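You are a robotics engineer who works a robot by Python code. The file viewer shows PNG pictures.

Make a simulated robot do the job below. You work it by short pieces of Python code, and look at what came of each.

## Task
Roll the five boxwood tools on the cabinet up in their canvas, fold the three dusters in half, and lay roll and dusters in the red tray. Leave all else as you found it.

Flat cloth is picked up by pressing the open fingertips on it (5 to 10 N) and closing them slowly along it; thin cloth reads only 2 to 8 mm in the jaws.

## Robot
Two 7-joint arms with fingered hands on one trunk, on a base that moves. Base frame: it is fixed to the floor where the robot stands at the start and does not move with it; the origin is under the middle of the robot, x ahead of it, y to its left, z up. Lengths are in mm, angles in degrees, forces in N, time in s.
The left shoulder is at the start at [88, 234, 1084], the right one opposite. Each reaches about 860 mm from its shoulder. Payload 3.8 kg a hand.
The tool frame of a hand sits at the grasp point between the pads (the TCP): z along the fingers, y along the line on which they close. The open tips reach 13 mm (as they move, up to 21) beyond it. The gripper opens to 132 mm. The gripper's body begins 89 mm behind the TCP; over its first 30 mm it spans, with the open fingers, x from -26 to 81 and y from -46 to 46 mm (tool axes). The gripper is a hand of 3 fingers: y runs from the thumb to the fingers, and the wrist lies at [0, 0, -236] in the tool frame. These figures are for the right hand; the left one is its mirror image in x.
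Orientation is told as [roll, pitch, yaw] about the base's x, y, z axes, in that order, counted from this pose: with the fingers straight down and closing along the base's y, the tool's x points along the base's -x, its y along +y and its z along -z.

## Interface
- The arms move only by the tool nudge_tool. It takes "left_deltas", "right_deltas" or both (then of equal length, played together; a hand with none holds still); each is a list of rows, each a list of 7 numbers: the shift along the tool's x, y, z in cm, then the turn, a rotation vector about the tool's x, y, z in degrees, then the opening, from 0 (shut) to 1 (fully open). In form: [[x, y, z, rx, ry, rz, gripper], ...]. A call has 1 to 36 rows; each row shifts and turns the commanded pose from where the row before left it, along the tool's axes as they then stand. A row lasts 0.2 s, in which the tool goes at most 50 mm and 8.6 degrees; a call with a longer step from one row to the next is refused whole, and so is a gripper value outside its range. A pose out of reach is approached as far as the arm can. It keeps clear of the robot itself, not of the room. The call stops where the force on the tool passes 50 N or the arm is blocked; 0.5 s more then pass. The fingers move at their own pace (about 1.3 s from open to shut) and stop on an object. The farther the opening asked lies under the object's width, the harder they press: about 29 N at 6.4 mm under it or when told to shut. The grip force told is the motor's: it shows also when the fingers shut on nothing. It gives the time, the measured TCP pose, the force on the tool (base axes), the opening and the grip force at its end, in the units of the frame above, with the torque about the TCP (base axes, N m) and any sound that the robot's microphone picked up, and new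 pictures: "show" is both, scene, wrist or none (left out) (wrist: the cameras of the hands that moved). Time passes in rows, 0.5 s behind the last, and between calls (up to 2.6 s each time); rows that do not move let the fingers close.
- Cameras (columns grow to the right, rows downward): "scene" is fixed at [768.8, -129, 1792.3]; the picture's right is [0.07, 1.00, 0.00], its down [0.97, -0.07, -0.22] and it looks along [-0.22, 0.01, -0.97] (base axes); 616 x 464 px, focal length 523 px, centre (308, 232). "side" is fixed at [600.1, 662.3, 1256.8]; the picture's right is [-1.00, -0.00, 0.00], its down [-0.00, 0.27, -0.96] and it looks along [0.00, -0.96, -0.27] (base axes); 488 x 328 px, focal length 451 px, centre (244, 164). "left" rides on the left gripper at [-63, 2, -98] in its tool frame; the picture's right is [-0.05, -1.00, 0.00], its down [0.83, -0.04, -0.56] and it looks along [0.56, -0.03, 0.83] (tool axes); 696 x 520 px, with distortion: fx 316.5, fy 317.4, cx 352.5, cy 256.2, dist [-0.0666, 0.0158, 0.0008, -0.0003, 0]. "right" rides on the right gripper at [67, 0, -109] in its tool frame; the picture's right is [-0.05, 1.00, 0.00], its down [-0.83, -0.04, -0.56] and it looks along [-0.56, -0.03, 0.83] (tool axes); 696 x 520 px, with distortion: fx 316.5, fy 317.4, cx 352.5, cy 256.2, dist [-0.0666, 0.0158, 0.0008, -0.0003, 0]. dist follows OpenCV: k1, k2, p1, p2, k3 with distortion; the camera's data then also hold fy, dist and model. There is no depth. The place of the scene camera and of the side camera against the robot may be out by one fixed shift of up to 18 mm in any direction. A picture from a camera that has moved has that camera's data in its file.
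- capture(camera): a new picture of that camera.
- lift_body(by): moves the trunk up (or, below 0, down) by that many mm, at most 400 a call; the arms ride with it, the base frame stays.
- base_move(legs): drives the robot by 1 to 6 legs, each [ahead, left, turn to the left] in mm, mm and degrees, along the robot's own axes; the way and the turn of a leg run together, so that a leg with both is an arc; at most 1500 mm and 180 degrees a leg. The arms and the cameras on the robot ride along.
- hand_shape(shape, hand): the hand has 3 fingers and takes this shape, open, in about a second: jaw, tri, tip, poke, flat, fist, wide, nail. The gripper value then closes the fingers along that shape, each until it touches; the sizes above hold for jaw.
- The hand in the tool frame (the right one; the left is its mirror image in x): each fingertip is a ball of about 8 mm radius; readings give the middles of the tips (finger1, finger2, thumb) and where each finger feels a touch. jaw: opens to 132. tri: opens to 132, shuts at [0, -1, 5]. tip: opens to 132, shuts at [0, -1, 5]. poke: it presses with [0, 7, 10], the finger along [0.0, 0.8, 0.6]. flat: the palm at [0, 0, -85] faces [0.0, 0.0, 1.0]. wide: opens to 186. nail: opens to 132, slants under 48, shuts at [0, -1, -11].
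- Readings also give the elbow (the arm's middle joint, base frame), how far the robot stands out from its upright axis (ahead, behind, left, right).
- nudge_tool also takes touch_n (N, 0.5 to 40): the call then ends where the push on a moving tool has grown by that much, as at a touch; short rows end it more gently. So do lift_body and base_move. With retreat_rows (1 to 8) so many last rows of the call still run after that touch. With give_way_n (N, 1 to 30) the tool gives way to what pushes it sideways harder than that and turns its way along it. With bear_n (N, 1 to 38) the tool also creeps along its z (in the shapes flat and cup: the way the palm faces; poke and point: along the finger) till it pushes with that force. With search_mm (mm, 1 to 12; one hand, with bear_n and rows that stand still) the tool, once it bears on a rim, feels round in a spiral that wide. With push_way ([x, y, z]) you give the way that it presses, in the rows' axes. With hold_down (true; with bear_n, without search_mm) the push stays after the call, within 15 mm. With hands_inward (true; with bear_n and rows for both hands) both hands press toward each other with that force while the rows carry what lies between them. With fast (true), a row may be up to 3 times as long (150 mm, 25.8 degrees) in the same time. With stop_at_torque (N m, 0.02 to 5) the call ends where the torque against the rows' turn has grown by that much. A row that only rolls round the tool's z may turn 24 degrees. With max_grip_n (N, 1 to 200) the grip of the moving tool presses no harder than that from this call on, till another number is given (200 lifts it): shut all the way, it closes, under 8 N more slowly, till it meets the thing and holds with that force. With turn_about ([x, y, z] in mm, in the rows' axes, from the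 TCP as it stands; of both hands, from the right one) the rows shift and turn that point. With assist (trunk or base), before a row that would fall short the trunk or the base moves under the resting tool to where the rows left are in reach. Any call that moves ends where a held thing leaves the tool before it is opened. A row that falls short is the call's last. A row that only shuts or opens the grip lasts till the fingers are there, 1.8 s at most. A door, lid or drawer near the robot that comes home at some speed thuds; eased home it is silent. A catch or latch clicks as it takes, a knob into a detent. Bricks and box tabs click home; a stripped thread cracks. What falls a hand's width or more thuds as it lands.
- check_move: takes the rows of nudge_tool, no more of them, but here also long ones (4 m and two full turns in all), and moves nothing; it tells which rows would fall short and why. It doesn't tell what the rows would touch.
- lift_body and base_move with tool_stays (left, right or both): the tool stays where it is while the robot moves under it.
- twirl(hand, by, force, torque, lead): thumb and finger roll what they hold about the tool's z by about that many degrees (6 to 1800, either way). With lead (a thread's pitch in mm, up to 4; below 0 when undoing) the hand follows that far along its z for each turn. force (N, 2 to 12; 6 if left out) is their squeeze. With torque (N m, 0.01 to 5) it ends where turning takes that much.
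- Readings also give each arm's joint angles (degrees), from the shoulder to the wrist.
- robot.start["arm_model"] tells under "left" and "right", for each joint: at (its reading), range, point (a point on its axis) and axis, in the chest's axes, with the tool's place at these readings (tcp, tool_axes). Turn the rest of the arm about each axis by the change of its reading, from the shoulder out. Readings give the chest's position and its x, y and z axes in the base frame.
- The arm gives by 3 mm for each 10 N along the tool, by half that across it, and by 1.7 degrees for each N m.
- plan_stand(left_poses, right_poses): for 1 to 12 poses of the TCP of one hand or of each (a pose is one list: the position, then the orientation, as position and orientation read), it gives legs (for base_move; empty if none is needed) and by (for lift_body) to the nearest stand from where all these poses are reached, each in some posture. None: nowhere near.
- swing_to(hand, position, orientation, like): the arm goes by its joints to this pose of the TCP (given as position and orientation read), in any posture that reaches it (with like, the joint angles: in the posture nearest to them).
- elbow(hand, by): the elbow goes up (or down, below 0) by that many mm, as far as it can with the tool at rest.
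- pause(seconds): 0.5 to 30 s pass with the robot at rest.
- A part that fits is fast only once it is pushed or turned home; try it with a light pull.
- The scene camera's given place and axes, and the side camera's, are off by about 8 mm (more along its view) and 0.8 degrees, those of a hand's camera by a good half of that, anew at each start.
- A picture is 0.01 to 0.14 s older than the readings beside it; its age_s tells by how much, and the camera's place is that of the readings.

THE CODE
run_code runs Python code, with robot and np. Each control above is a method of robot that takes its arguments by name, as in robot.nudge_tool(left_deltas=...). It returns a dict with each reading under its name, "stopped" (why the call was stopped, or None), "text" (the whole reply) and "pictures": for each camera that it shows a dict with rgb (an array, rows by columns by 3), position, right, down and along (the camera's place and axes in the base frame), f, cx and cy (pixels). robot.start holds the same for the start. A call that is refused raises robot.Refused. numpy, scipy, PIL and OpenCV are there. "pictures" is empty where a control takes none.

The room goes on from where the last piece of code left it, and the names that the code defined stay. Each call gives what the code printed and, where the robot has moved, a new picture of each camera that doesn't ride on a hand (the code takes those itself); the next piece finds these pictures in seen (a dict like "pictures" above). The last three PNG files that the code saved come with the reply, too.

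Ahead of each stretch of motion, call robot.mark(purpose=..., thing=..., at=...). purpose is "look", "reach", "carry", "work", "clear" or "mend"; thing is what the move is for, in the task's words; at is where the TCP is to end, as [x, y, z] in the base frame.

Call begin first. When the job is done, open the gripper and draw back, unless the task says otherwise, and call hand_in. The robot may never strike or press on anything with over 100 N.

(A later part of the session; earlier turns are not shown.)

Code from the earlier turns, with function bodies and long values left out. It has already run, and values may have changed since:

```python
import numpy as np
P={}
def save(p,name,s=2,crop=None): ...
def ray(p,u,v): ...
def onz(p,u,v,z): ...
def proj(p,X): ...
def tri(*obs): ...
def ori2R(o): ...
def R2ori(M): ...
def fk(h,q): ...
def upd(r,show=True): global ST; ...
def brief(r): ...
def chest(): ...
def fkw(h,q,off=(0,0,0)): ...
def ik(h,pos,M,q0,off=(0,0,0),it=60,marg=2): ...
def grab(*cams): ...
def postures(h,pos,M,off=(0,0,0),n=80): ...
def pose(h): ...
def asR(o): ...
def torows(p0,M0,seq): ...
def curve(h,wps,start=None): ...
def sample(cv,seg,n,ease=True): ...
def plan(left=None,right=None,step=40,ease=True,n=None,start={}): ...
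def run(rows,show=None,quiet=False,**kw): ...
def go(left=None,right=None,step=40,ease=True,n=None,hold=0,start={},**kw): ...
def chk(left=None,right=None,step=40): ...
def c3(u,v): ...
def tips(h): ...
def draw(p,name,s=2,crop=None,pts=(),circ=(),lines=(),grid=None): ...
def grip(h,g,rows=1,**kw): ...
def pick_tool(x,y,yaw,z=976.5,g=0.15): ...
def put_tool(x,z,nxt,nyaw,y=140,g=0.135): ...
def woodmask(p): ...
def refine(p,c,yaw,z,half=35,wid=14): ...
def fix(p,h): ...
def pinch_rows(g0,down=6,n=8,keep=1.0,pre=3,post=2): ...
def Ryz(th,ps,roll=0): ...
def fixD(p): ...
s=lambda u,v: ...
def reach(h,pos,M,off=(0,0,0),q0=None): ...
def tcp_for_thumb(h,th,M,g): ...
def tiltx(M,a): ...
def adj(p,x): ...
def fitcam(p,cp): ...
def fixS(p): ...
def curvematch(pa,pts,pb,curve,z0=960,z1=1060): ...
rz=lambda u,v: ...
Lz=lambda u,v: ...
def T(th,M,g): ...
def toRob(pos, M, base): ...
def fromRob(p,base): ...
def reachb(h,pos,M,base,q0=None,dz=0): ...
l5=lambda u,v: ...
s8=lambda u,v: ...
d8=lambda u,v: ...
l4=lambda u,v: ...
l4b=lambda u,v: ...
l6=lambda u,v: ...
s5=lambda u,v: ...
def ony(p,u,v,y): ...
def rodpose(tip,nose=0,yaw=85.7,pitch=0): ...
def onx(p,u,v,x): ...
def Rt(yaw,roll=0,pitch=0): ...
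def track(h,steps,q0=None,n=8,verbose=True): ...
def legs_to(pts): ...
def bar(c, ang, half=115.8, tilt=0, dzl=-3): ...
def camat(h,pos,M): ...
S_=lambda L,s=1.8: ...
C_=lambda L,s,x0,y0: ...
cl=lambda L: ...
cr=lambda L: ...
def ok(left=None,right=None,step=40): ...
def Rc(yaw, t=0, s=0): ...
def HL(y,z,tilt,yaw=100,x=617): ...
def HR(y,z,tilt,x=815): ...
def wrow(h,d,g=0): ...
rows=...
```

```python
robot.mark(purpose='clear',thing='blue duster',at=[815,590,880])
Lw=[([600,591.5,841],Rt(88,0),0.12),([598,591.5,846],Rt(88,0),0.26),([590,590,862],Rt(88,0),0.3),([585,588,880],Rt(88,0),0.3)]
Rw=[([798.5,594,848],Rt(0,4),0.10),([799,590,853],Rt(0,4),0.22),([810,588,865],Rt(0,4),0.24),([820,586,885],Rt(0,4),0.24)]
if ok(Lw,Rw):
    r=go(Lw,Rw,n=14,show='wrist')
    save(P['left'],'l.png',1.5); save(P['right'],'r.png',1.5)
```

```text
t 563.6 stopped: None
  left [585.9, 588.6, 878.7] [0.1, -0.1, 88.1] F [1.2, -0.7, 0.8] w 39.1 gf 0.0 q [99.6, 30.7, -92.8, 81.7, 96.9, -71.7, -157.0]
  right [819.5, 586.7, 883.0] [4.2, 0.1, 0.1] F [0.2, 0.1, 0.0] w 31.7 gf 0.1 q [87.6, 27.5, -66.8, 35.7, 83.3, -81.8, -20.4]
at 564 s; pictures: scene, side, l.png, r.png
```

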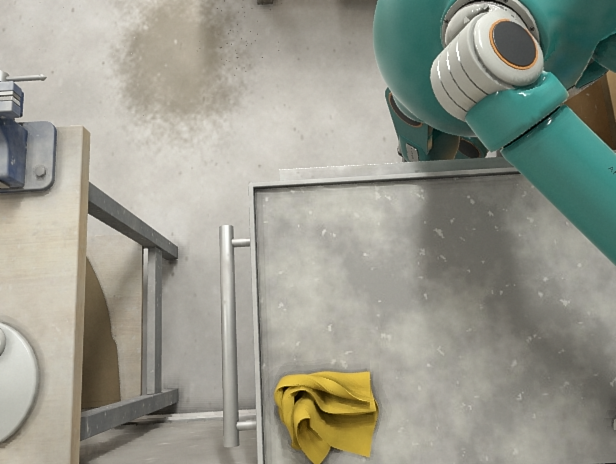

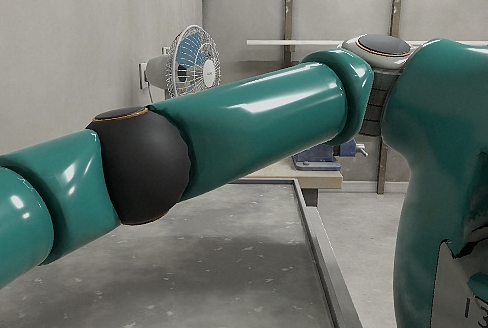

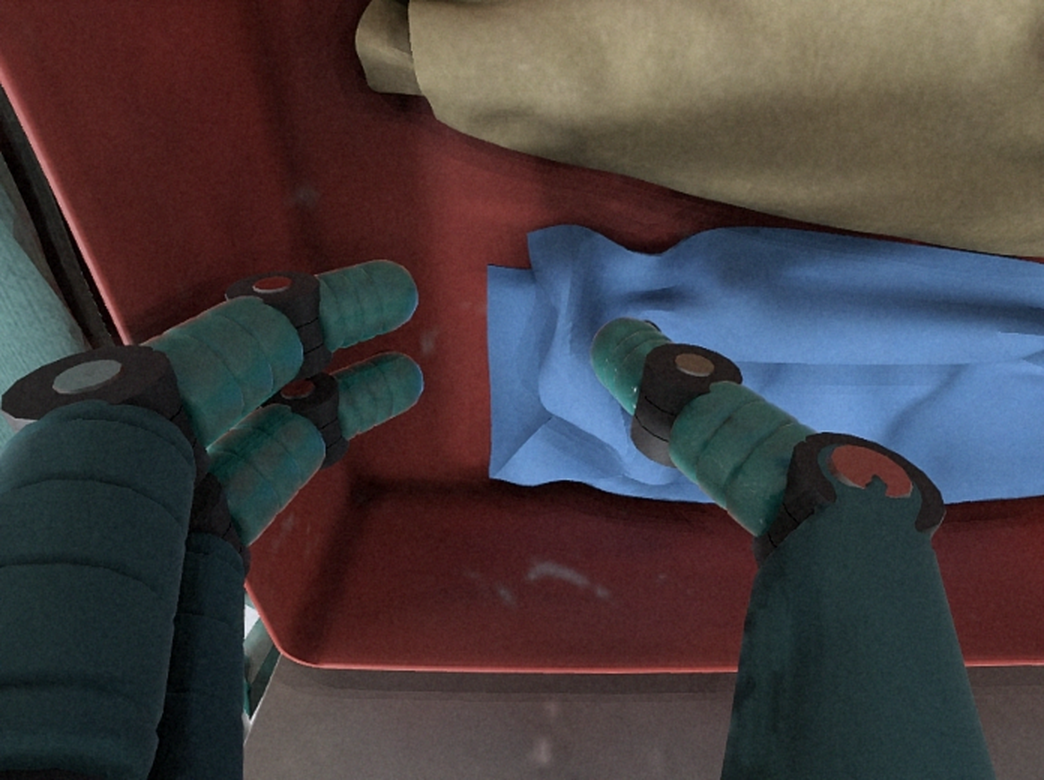

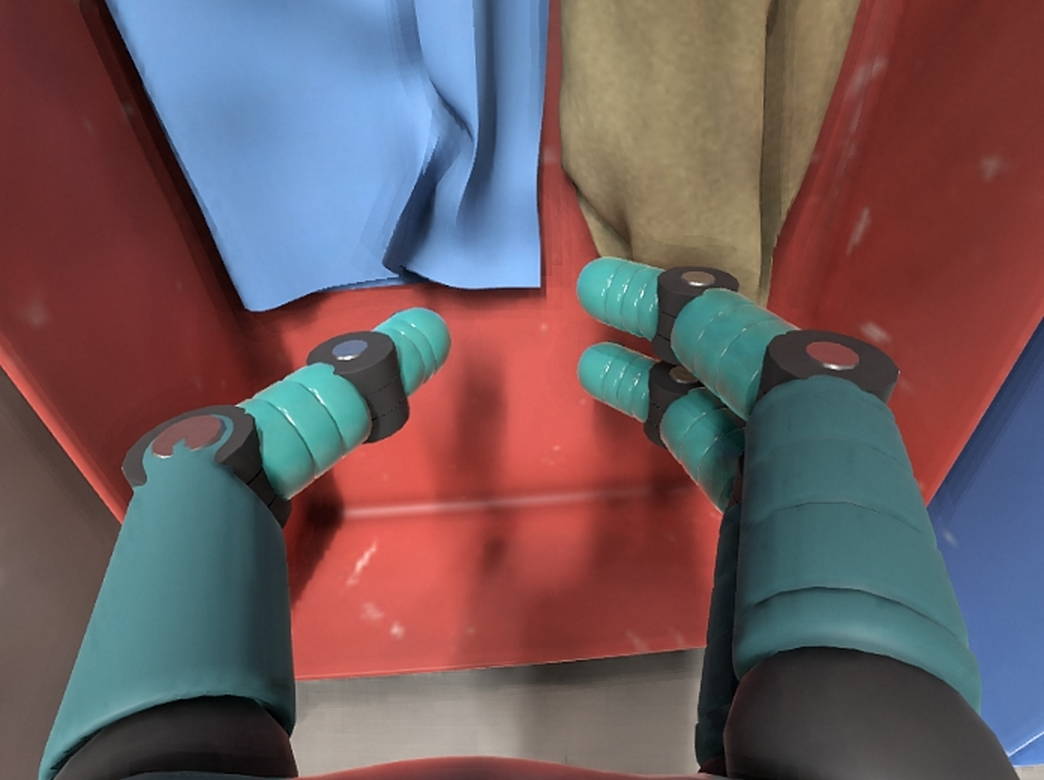

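```python
pl=fix(P['left'],'left');pr=fix(P['right'],'right')
for nm,(u,v) in dict(lowL=(488,265),topL=(528,232),creaseL=(490,478),inner=(552,415),edge_mid=(720,228),edge_r=(1040,262),crease_r=(1040,497)).items():
    print(nm,onz(pl,u/1.5,v/1.5,829).round(0))
for nm,(u,v) in dict(topR=(541,288),creaseR=(250,310),ridge=(388,268),edge_far=(548,2),crease_far=(108,2)).items():
    print(nm,onz(pr,u/1.5,v/1.5,834).round(0))
save(P['right'],'r.png',4,(140,80,400,240));save(P['left'],'l.png',4,(300,130,560,350))
```

```text
lowL [578. 594. 829.]
topL [590. 605. 829.]
creaseL [576. 503. 829.]
inner [601. 536. 829.]
edge_mid [648. 608. 829.]
edge_r [758. 601. 829.]
crease_r [830. 493. 829.]
topR [825. 597. 834.]
creaseR [825. 500. 834.]
ridge [814. 549. 834.]
edge_far [748. 602. 834.]
crease_far [742. 494. 834.]
at 564 s; pictures: r.png, l.png
```

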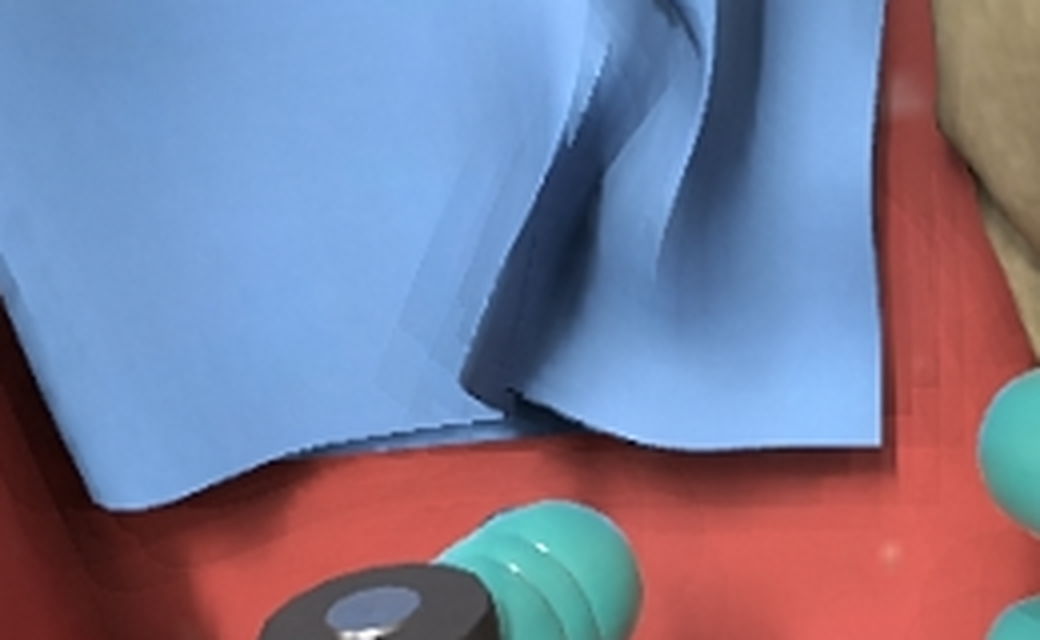

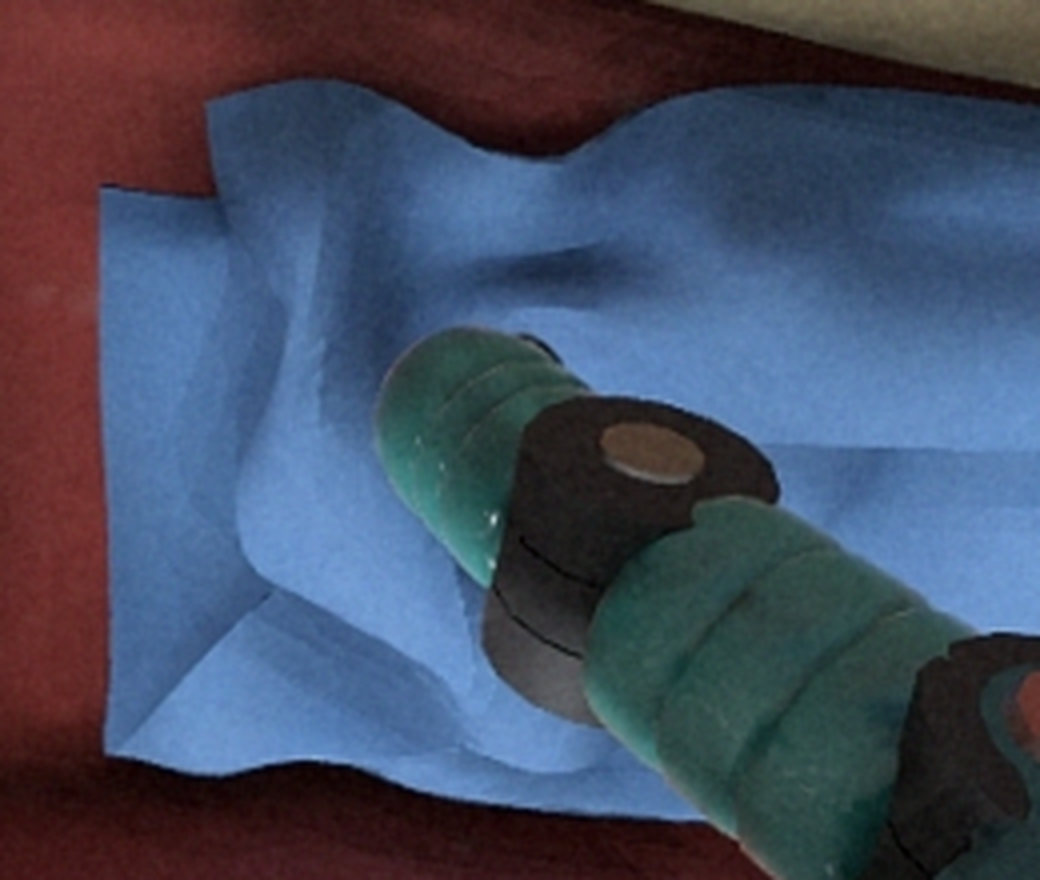

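```python
robot.mark(purpose='reach',thing='grey duster',at=[870,385,1085])
Lw=[([590,585,960],Rt(95,0),0.35),([610,550,1040],Rt(120,0),0.5)]
Rw=[([825,580,970],Rt(0,6),0.3),([850,520,1065],Rt(0,4),0.5)]
if ok(Lw,Rw):
    r=go(Lw,Rw,step=45,show='wrist')
    gA=dict(P)
    save(P['left'],'l.png',1.5); save(P['right'],'r.png',1.5)
```

```text
t 565.6 stopped: None
  left [609.6, 549.8, 1040.1] [-0.3, -0.1, 119.8] F [0.4, -0.5, -0.2] w 64.9 gf 0.0 q [115.7, 30.1, -87.7, 78.0, 111.0, -83.3, -125.6]
  right [849.5, 520.2, 1065.0] [4.0, -0.3, -0.2] F [-0.1, 0.0, -0.2] w 65.5 gf 0.1 q [98.0, 45.2, -63.6, 51.3, 89.6, -98.6, -17.5]
at 566 s; pictures: scene, side, l.png, r.png
```

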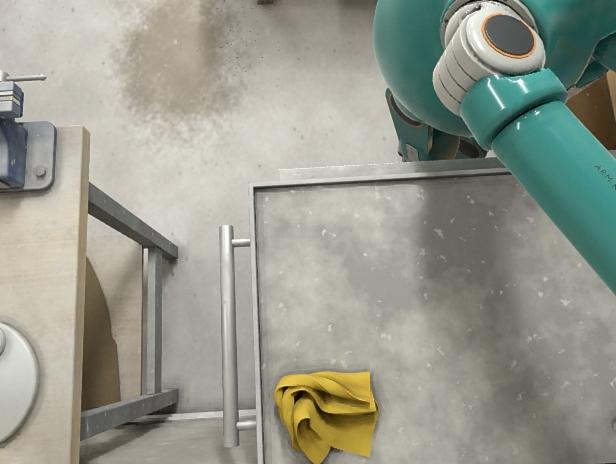

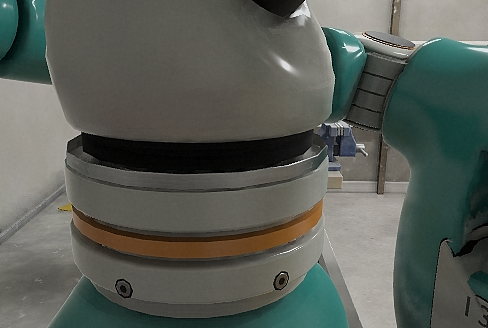

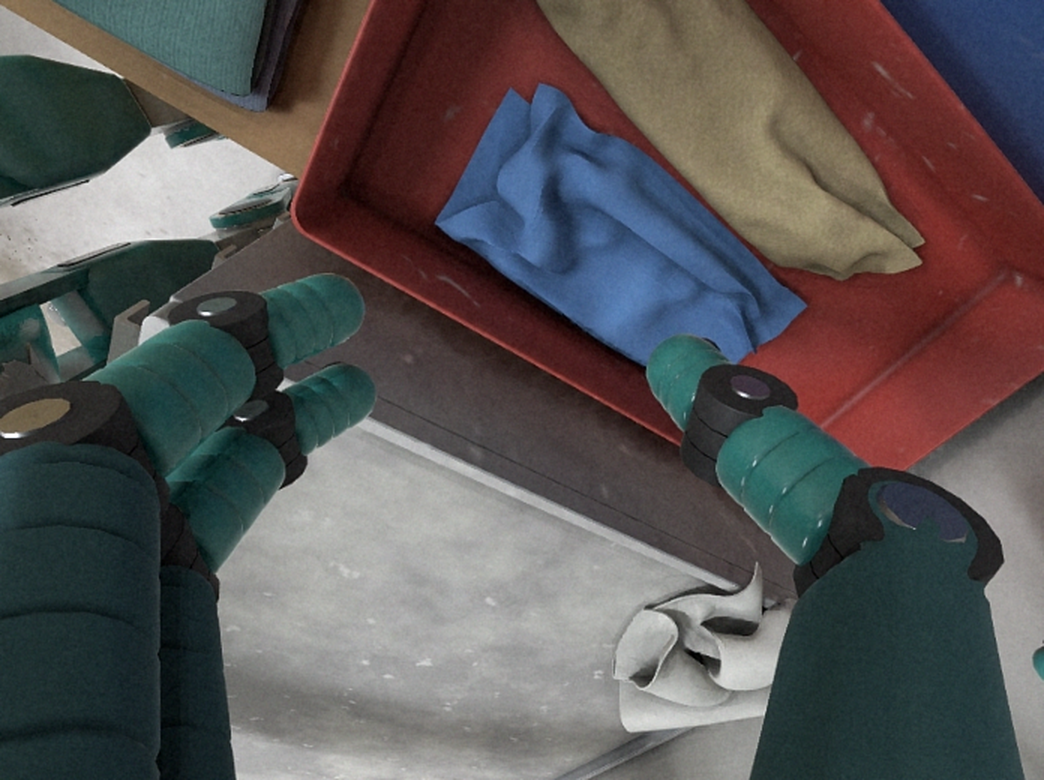

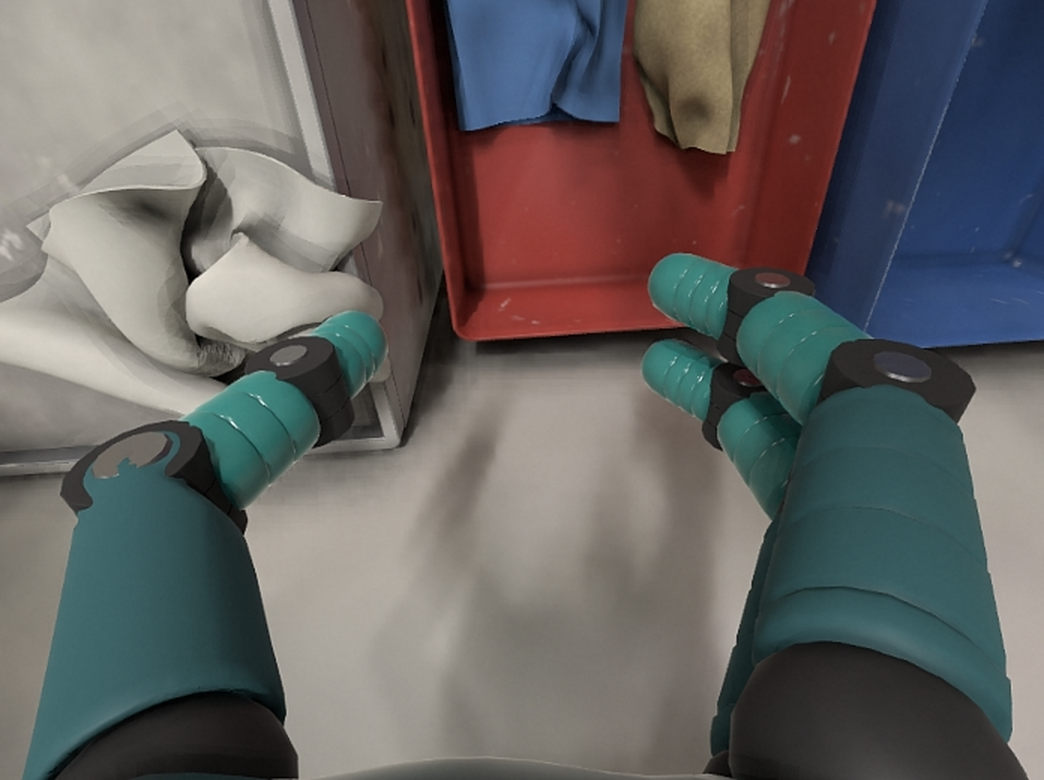

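```python
save(P['right'],'r.png',4,(0,60,280,300));save(P['left'],'l.png',7,(390,360,540,500))
pl=fix(gA['left'],'left');pr=fix(gA['right'],'right')
print(tri((pr,383/1.5,201/1.5),(pl,757/1.5,563/1.5)))
print(tri((pr,177/1.5,129/1.5),(pl,643/1.5,606/1.5)))
```

```text
(array([836.1, 469.3, 955.9]), [1.1, 1.1])
(array([802.3, 398.5, 958.1]), [0.1, 0.1])
at 566 s; pictures: r.png, l.png
```

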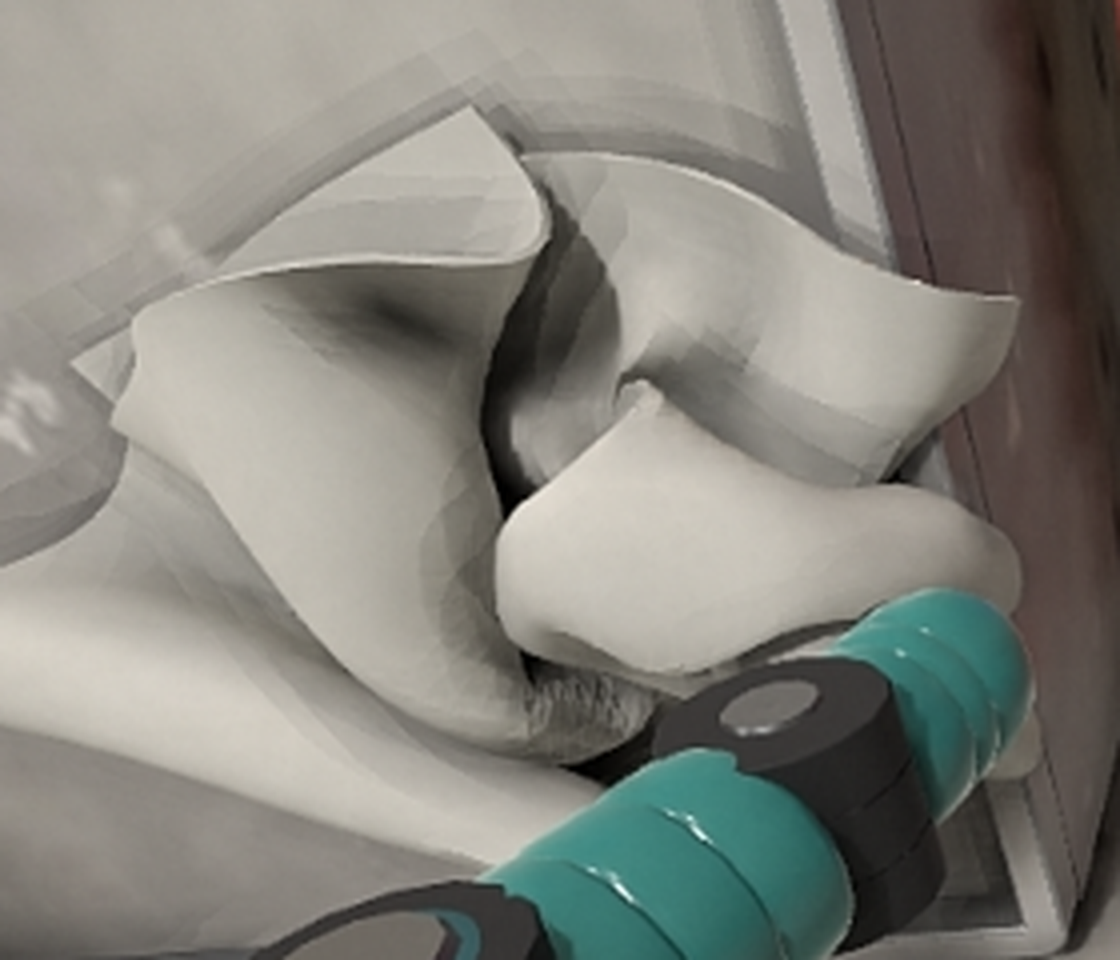

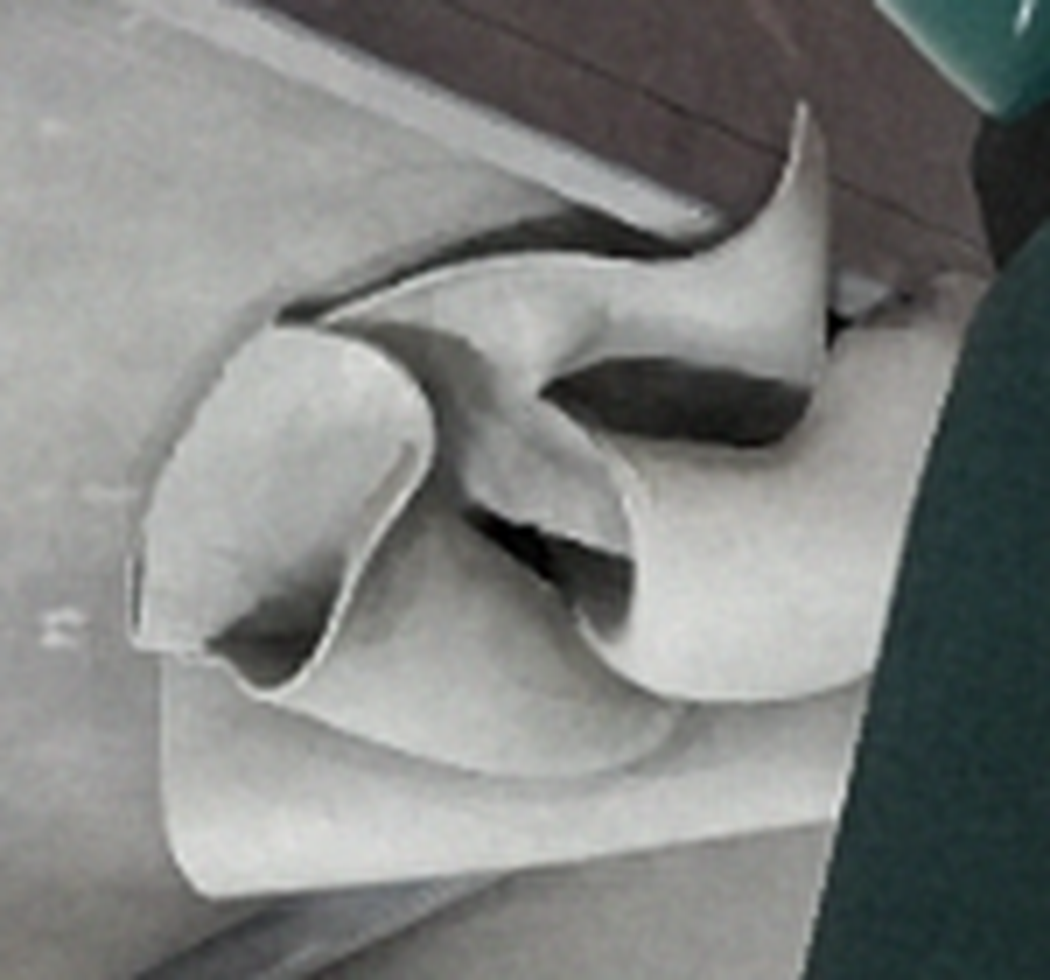

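```python
robot.mark(purpose='reach',thing='grey duster',at=[850,385,1060])
Lw=[([625,470,1060],Rt(145,0),0.5),([635,390,1050],Rt(170,0),0.6)]
Rw=[([852,450,1070],Rt(0,2),0.55),([850,385,1062],Rt(0,0),0.6)]
if ok(Lw,Rw):
    r=go(Lw,Rw,step=40,show='wrist')
    gB=dict(P)
    save(P['left'],'l.png',1.5); save(P['right'],'r.png',1.5)
```

```text
t 567.9 stopped: None
  left [635.4, 390.6, 1050.1] [0.1, -0.3, 169.9] F [0.0, -0.3, -0.9] w 78.2 gf 0.1 q [126.4, 12.1, -89.5, 72.1, 120.1, -79.8, -63.6]
  right [849.8, 385.2, 1062.4] [0.0, 0.1, 0.0] F [0.0, 0.1, 0.0] w 78.2 gf 0.1 q [88.3, 67.5, -59.2, 80.6, 94.5, -102.5, -11.6]
at 568 s; pictures: scene, side, l.png, r.png
```

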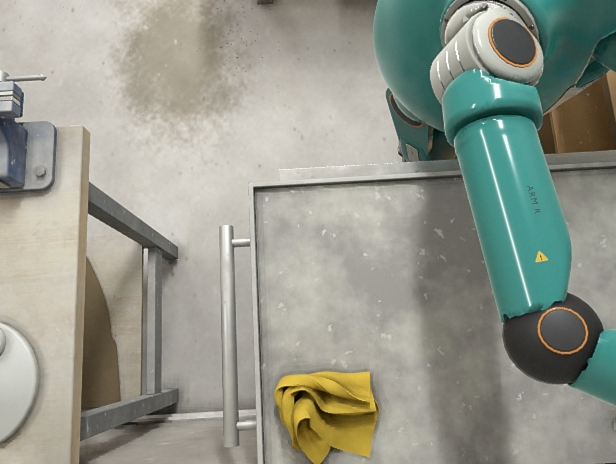

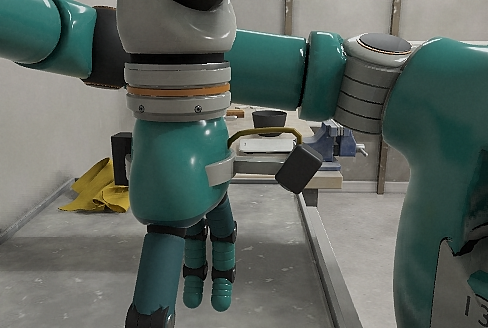

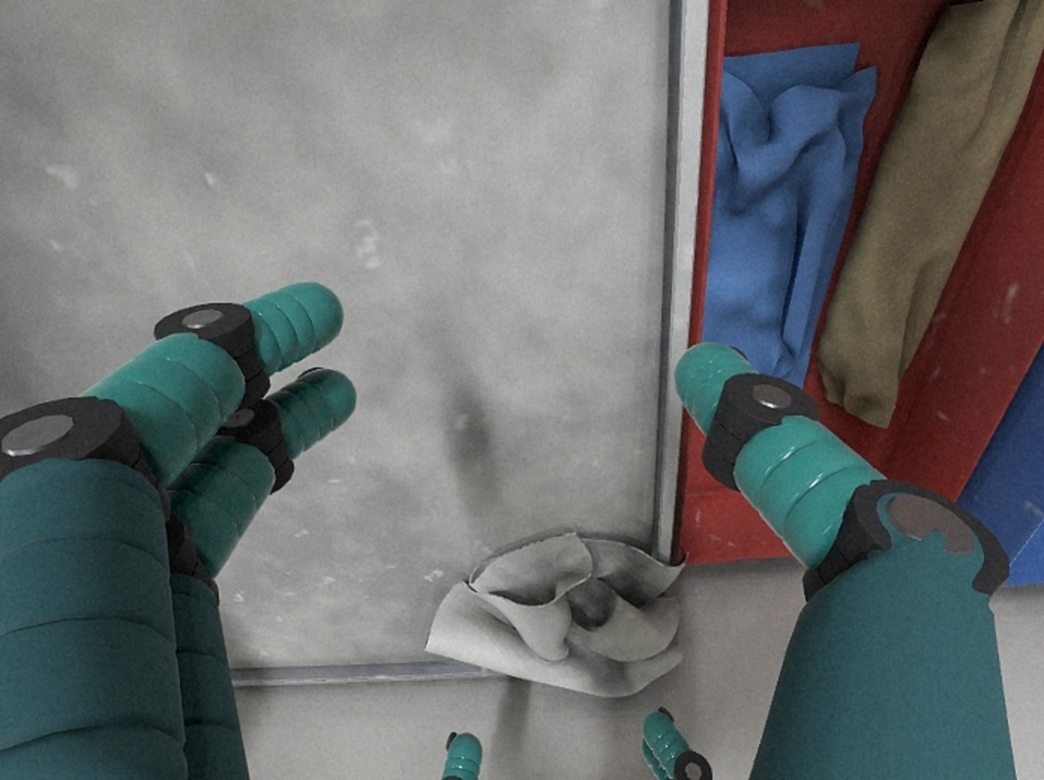

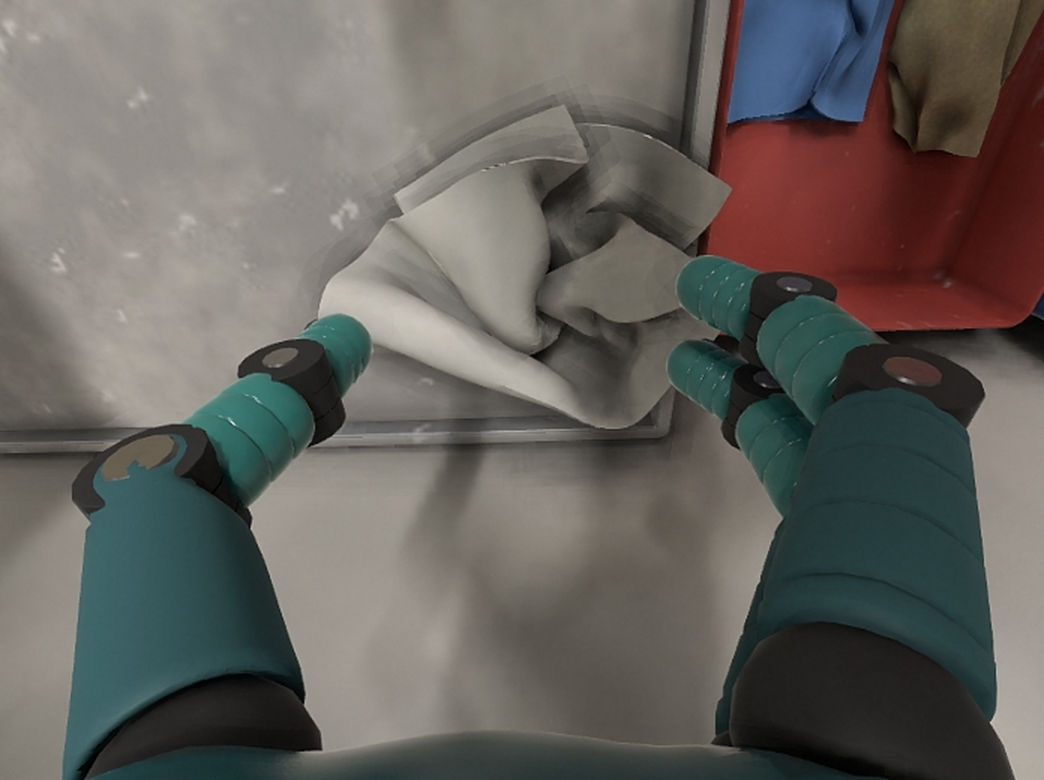

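```python
save(gB['right'],'r.png',3.6,(200,50,500,300));save(gB['left'],'l.png',5.5,(275,340,470,475))
pl=fix(gB['left'],'left');pr=fix(gB['right'],'right');pr0=fix(gA['right'],'right');pl0=fix(gA['left'],'left')
print('B',tri((pr0,383/1.5,201/1.5),(pr,732/1.5,189/1.5),(pl,687/1.5,563/1.5)))
print('A',tri((pr0,177/1.5,129/1.5),(pr,565/1.5,105/1.5),(pl,577/1.5,533/1.5)))
print('C',tri((pr0,72/4,365/4+60),(pr,395/1.5,197/1.5)))
print('C2',tri((pr0,112/4,428/4+60),(pr,395/1.5,197/1.5)))
```

```text
B (array([836. , 470.3, 962.9]), [1.9, 0.1, 1.9])
A (array([802.4, 402.2, 961.6]), [1.3, 1.0, 1.1])
C (array([829.6, 336.2, 974.6]), [0.6, 0.6])
C2 (array([834.5, 335.9, 973.5]), [4.0, 4.0])
at 568 s; pictures: r.png, l.png
```

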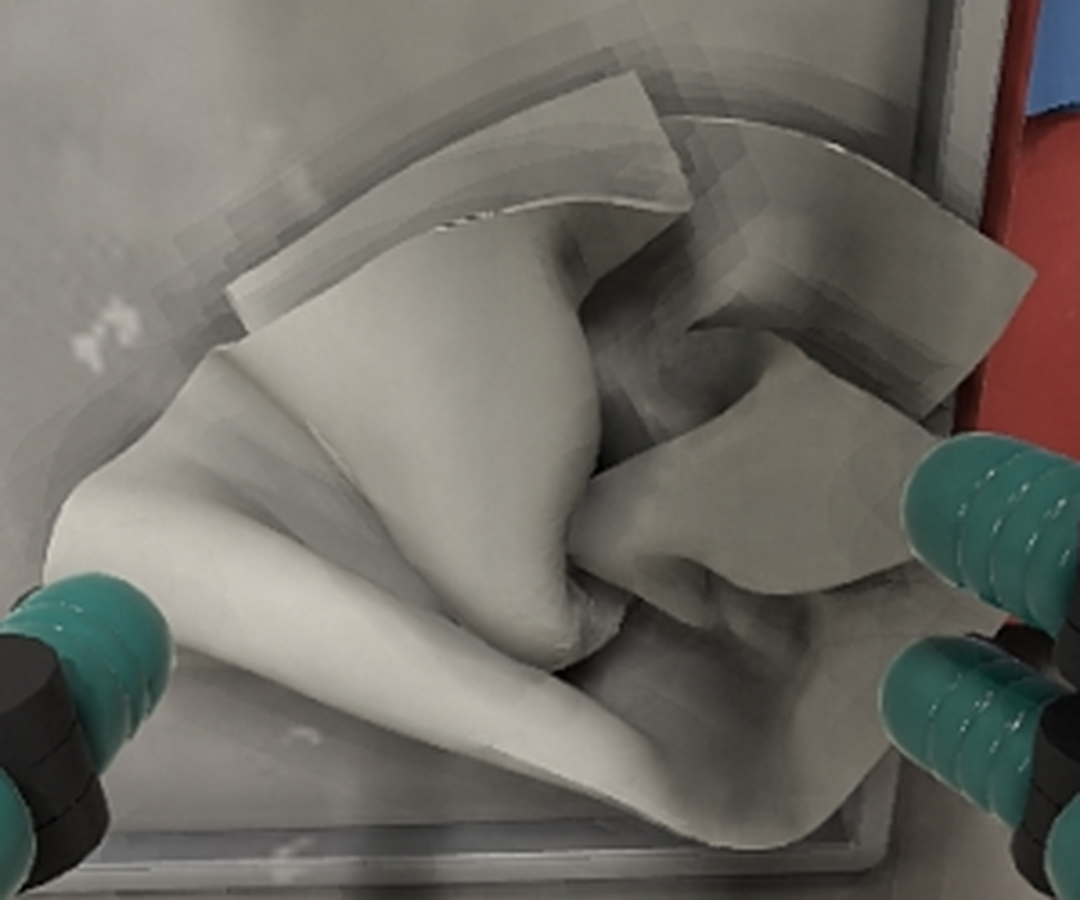

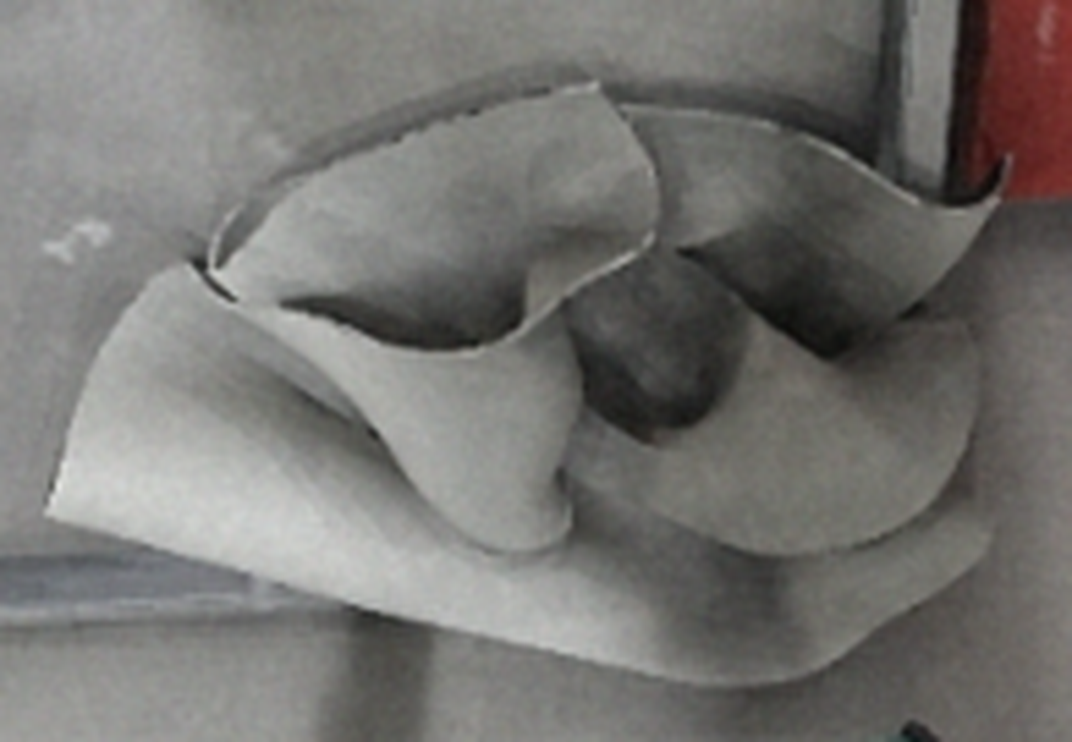

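```python
def Z(u,v,s=3.6,x0=200,y0=50): return ((u+.5)/s-.5+x0,(v+.5)/s-.5+y0)
for nm,uv,z in [('rim in foot',(912,150),961),('rim in top',(938,180),972),('rim out top',(982,200),972),('rim in top far',(958,5),972),('rim out far',(1008,5),972),('e1a',(830,148),980),('e1b',(700,118),968),('e2',(925,415),976),('crease',(690,328),975)]:
    print(nm,onz(pr,*Z(*uv),z).round(0))
print(tri((pr,*Z(690,328)),(pl,*Z(678,250,5.5,275,340))))
print('lipcorner',tri((pr,*Z(690,207)),(pl,*Z(652,243,5.5,275,340))))
print('peak',tri((pr,*Z(785,340)),(pl,*Z(745,305,5.5,275,340)),(pr0,*Z(645,385,4,0,60))))
print(tips('right'))
for j in robot.start['arm_model']['right']['joints'] if 'joints' in robot.start['arm_model']['right'] else []: print(j['range'])
draw(pr,'r.png',4.5,(330,50,520,220),pts=[[843,428,964],[836,470,963]],grid=(972,range(800,901,20),range(380,481,20)))
```

```text
rim in foot [816. 447. 961.]
rim in top [819. 449. 972.]
rim out top [822. 456. 972.]
rim in top far [796. 449. 972.]
rim out far [796. 456. 972.]
e1a [813. 430. 980.]
e1b [809. 412. 968.]
e2 [855. 450. 976.]
crease [840. 410. 975.]
(array([842.3, 411.7, 964.1]), [0.7, 0.7])
lipcorner (array([820.9, 408.6, 977. ]), [0.9, 0.9])
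peak (array([839. , 422.2, 979.8]), [2.9, 1.9, 2.1])
[[ 838.29146541  431.8        1057.52007874]
 [ 862.3909051   432.6        1057.17801678]
 [ 849.09336882  337.7        1058.60122752]]
at 568 s; pictures: r.png
```

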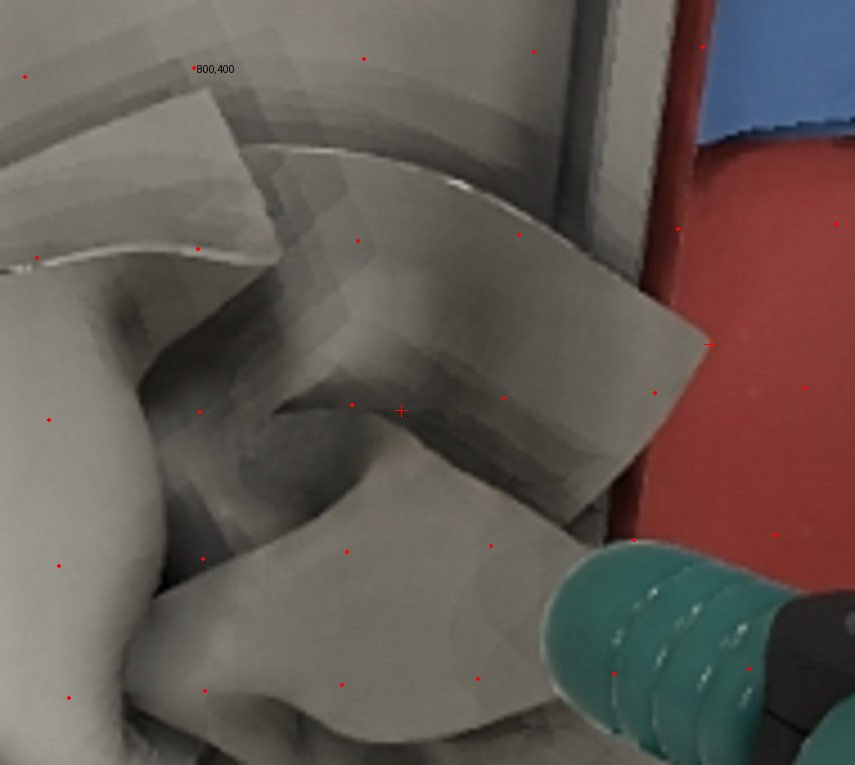

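```python
def TH(T,R,g): return (np.array(T,float)-R@np.array([0,-(9+66*g),4]),R,g)
robot.mark(purpose='reach',thing='grey duster',at=[835,462,983])
Rg=Rc(-12,12)
Rw=[TH([833,415,1025],Rc(-8,8),0.4),TH([829,436,995],Rg,0.3)]
print(Rw[-1][0])
if ok(None,Rw):
    r=go(None,Rw,step=25,show='wrist');print(tips('right'))
    gC=dict(P);grab('left')
    draw(fix(P['right'],'right'),'r.png',3,(180,60,530,320),pts=[[829,436,978],[829,436,964],[836,470,963]])
    save(P['left'],'l.png',4,(300,320,520,480))
```

```text
[ 834.68409858  462.7415813  1004.9004471 ]
t 569.6 stopped: None
  left [635.6, 390.1, 1050.1] [0.1, -0.3, 169.8] F [-0.1, -0.4, -0.8] w 78.2 gf 0.0 q [126.5, 12.1, -89.5, 72.2, 120.0, -79.8, -63.7]
  right [834.9, 462.4, 1005.1] [12.1, -0.1, -11.8] F [0.0, 0.1, 0.1] w 41.4 gf 0.0 q [82.8, 62.9, -59.4, 84.3, 89.1, -85.2, 5.9]
[[ 829.50940341  493.33637942 1006.83548174]
 [ 852.64372501  489.15271484 1006.29685886]
 [ 829.53450008  435.65221373  994.95666031]]
at 570 s; pictures: scene, side, r.png, l.png
```

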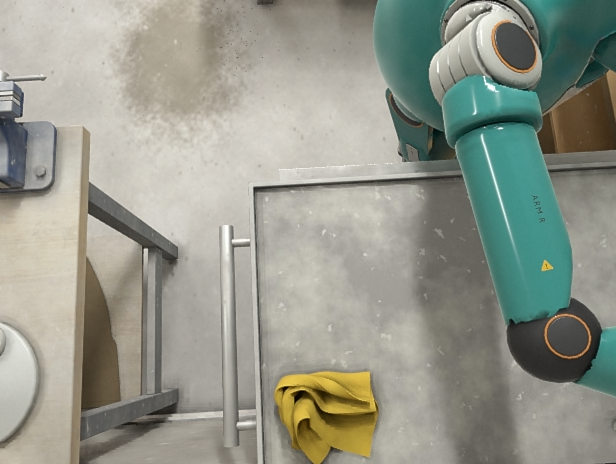

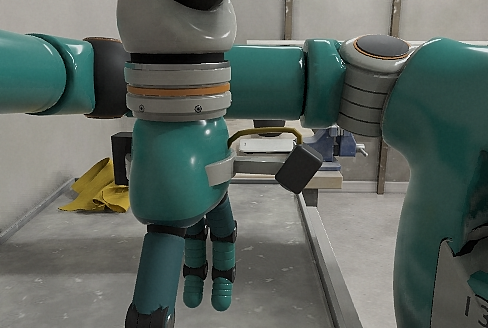

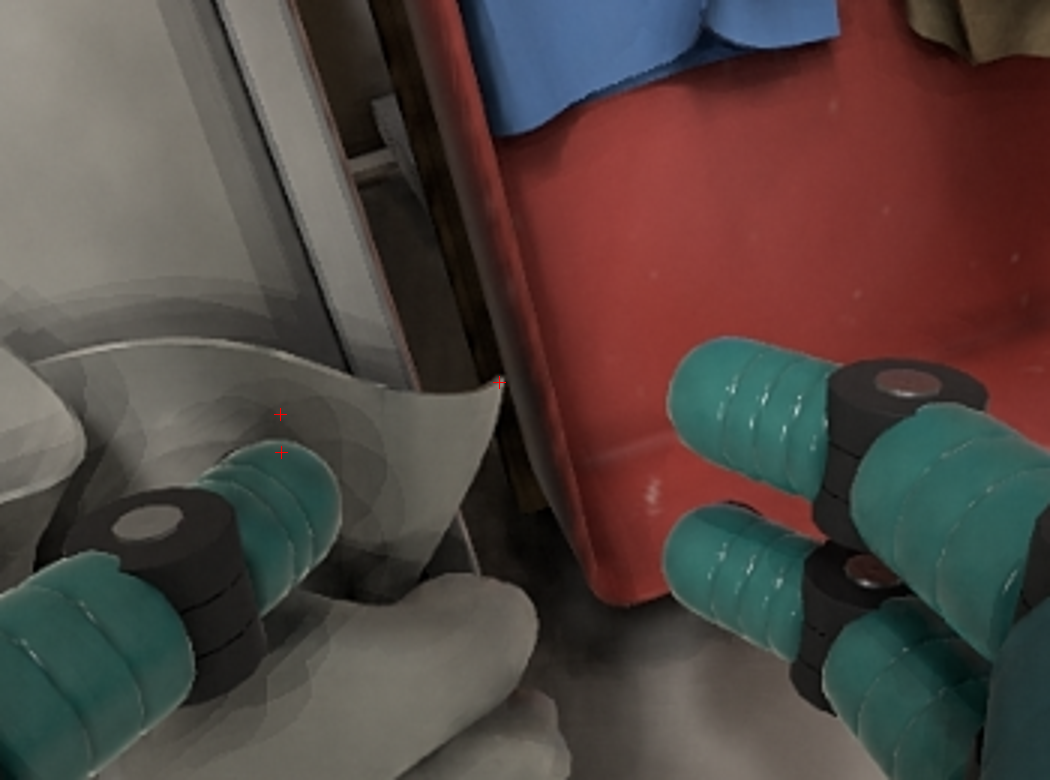

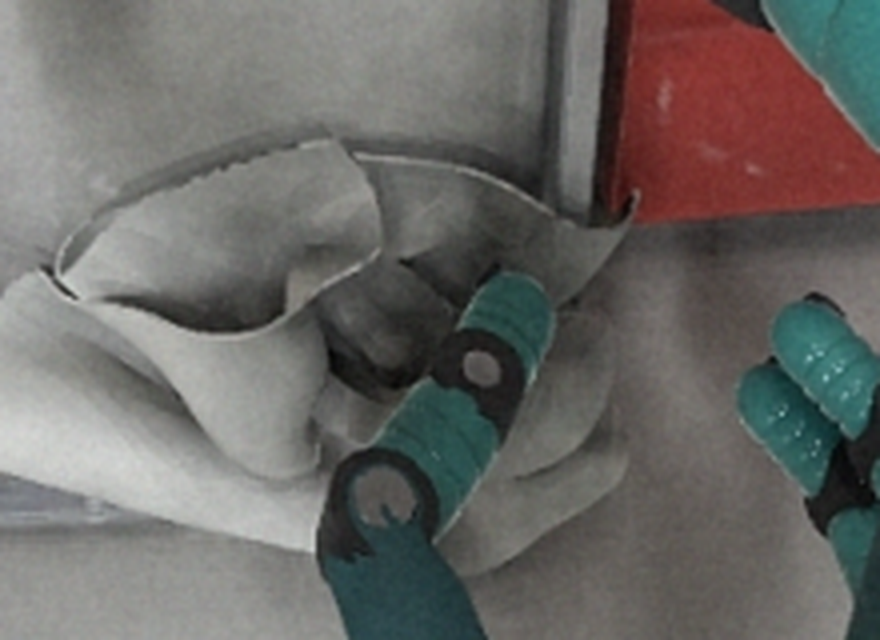

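```python
robot.mark(purpose='reach',thing='grey duster',at=[835,461,982])
r=go(None,[TH([829,434,969],Rg,0.3)],n=6,ease=False,touch_n=3,show='wrist');print(tips('right'))
grab('left')
save(P['right'],'r.png',3,(180,60,530,320))
save(P['left'],'l.png',4,(300,320,520,480))
```

```text
t 571.5 stopped: stopped in row 6 (right hand): the force on the tool changed by as much as was asked; the commanded pose now lies on the row's line, as far along as the tool got
  left [635.4, 390.1, 1049.8] [0.2, -0.3, 169.8] F [0.0, -0.2, -1.0] w 78.2 gf 0.0 q [126.5, 12.1, -89.5, 72.2, 120.0, -79.8, -63.7]
  right [834.1, 461.0, 983.5] [11.7, -0.1, -12.1] F [0.3, 0.1, 1.6] w 39.3 gf 0.0 q [80.7, 62.5, -59.8, 84.9, 87.7, -83.5, 6.4]
[[828.42994997 490.85168413 984.37606362]
 [851.73649883 486.02110894 983.63422538]
 [828.57949279 434.21215119 973.54735431]]
at 571 s; pictures: scene, side, r.png, l.png
```

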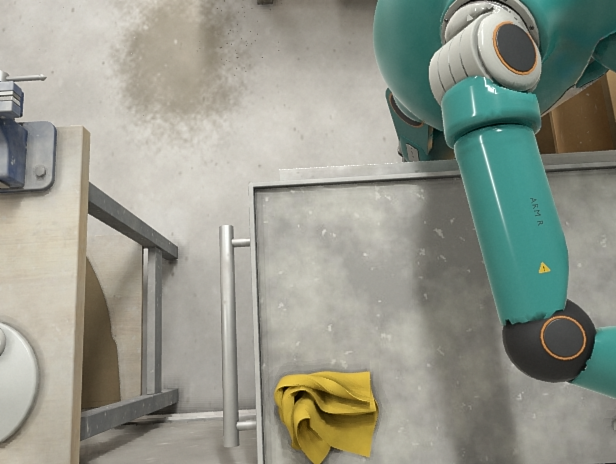

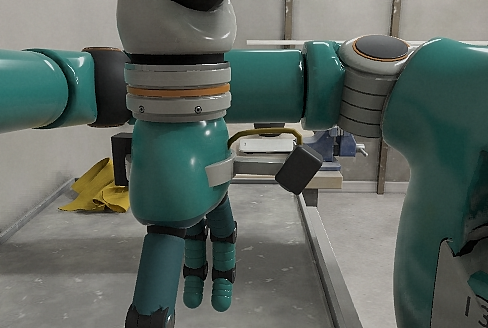

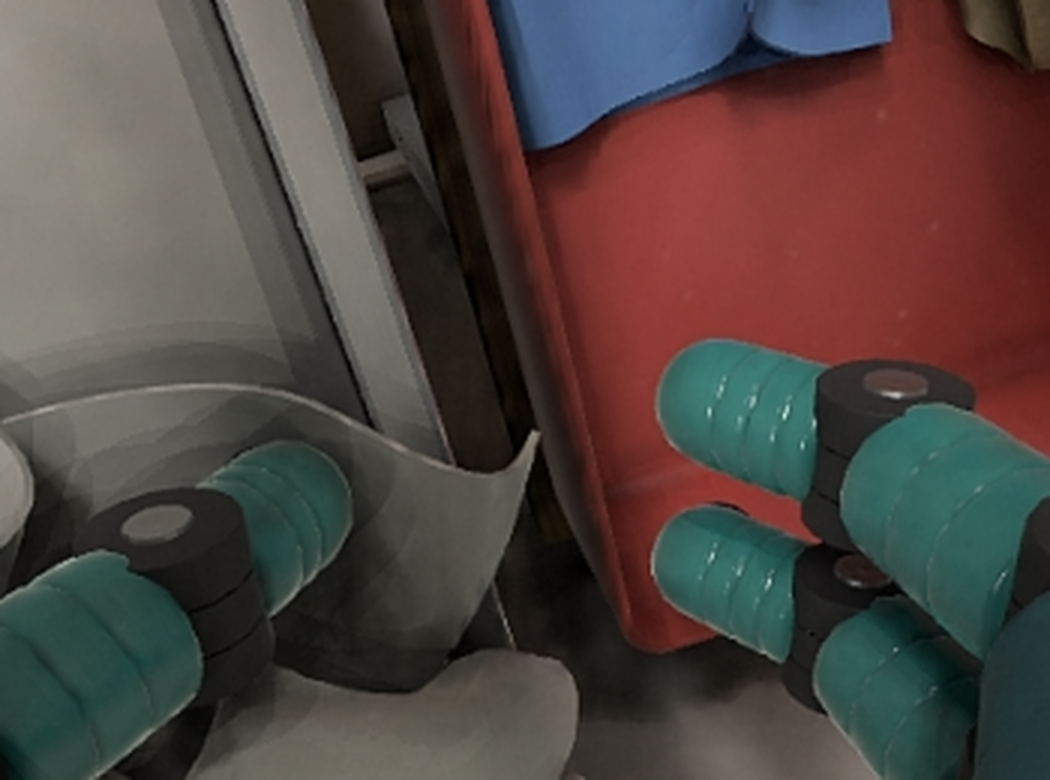

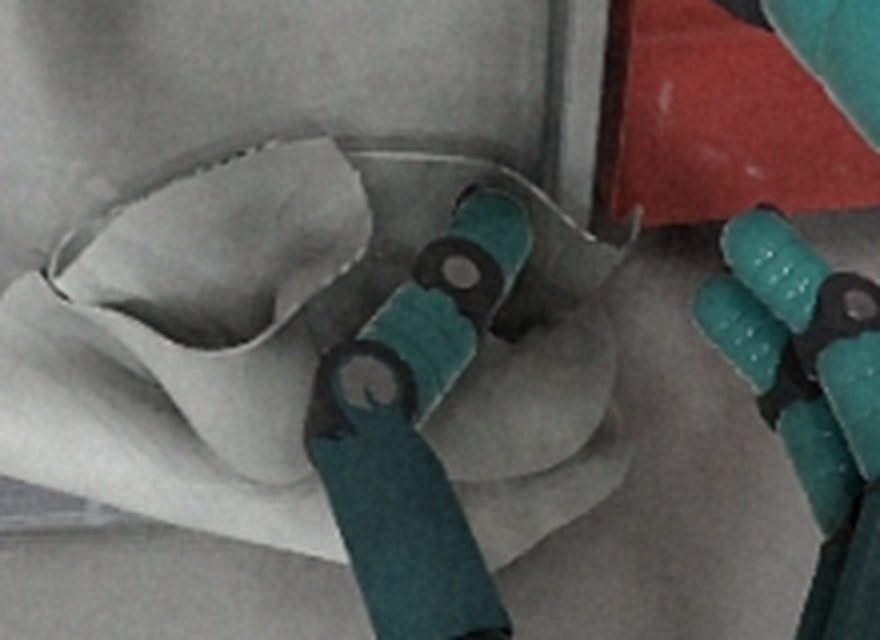

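```python
robot.mark(purpose='reach',thing='grey duster',at=[806,407,982])
rows=[[0,0,0,0,0,0,0.3]]+[wrow('right',np.array([-28,-54,0])/8,0.3)]*8
r=run({'right':rows},bear_n=3.5,show='wrist');print(tips('right'))
grab('left')
save(P['right'],'r.png',2.2,(100,0,580,340))
save(P['left'],'l.png',3.5,(220,290,520,480))
```

```text
t 573.8 stopped: None
  left [635.2, 390.2, 1049.9] [0.2, -0.3, 169.8] F [-0.2, -0.3, -1.1] w 78.2 gf 0.1 q [126.4, 12.1, -89.5, 72.1, 120.0, -79.8, -63.7]
  right [806.7, 408.6, 983.5] [11.8, -0.3, -12.1] F [0.6, 1.3, 7.8] w 39.6 gf 0.1 q [75.7, 72.1, -57.4, 100.1, 89.1, -82.2, 11.7]
[[801.02644301 438.45079182 984.38373023]
 [824.33566714 433.62104117 983.72526299]
 [801.21735526 381.82184275 973.50045495]]
at 574 s; pictures: scene, side, r.png, l.png
```

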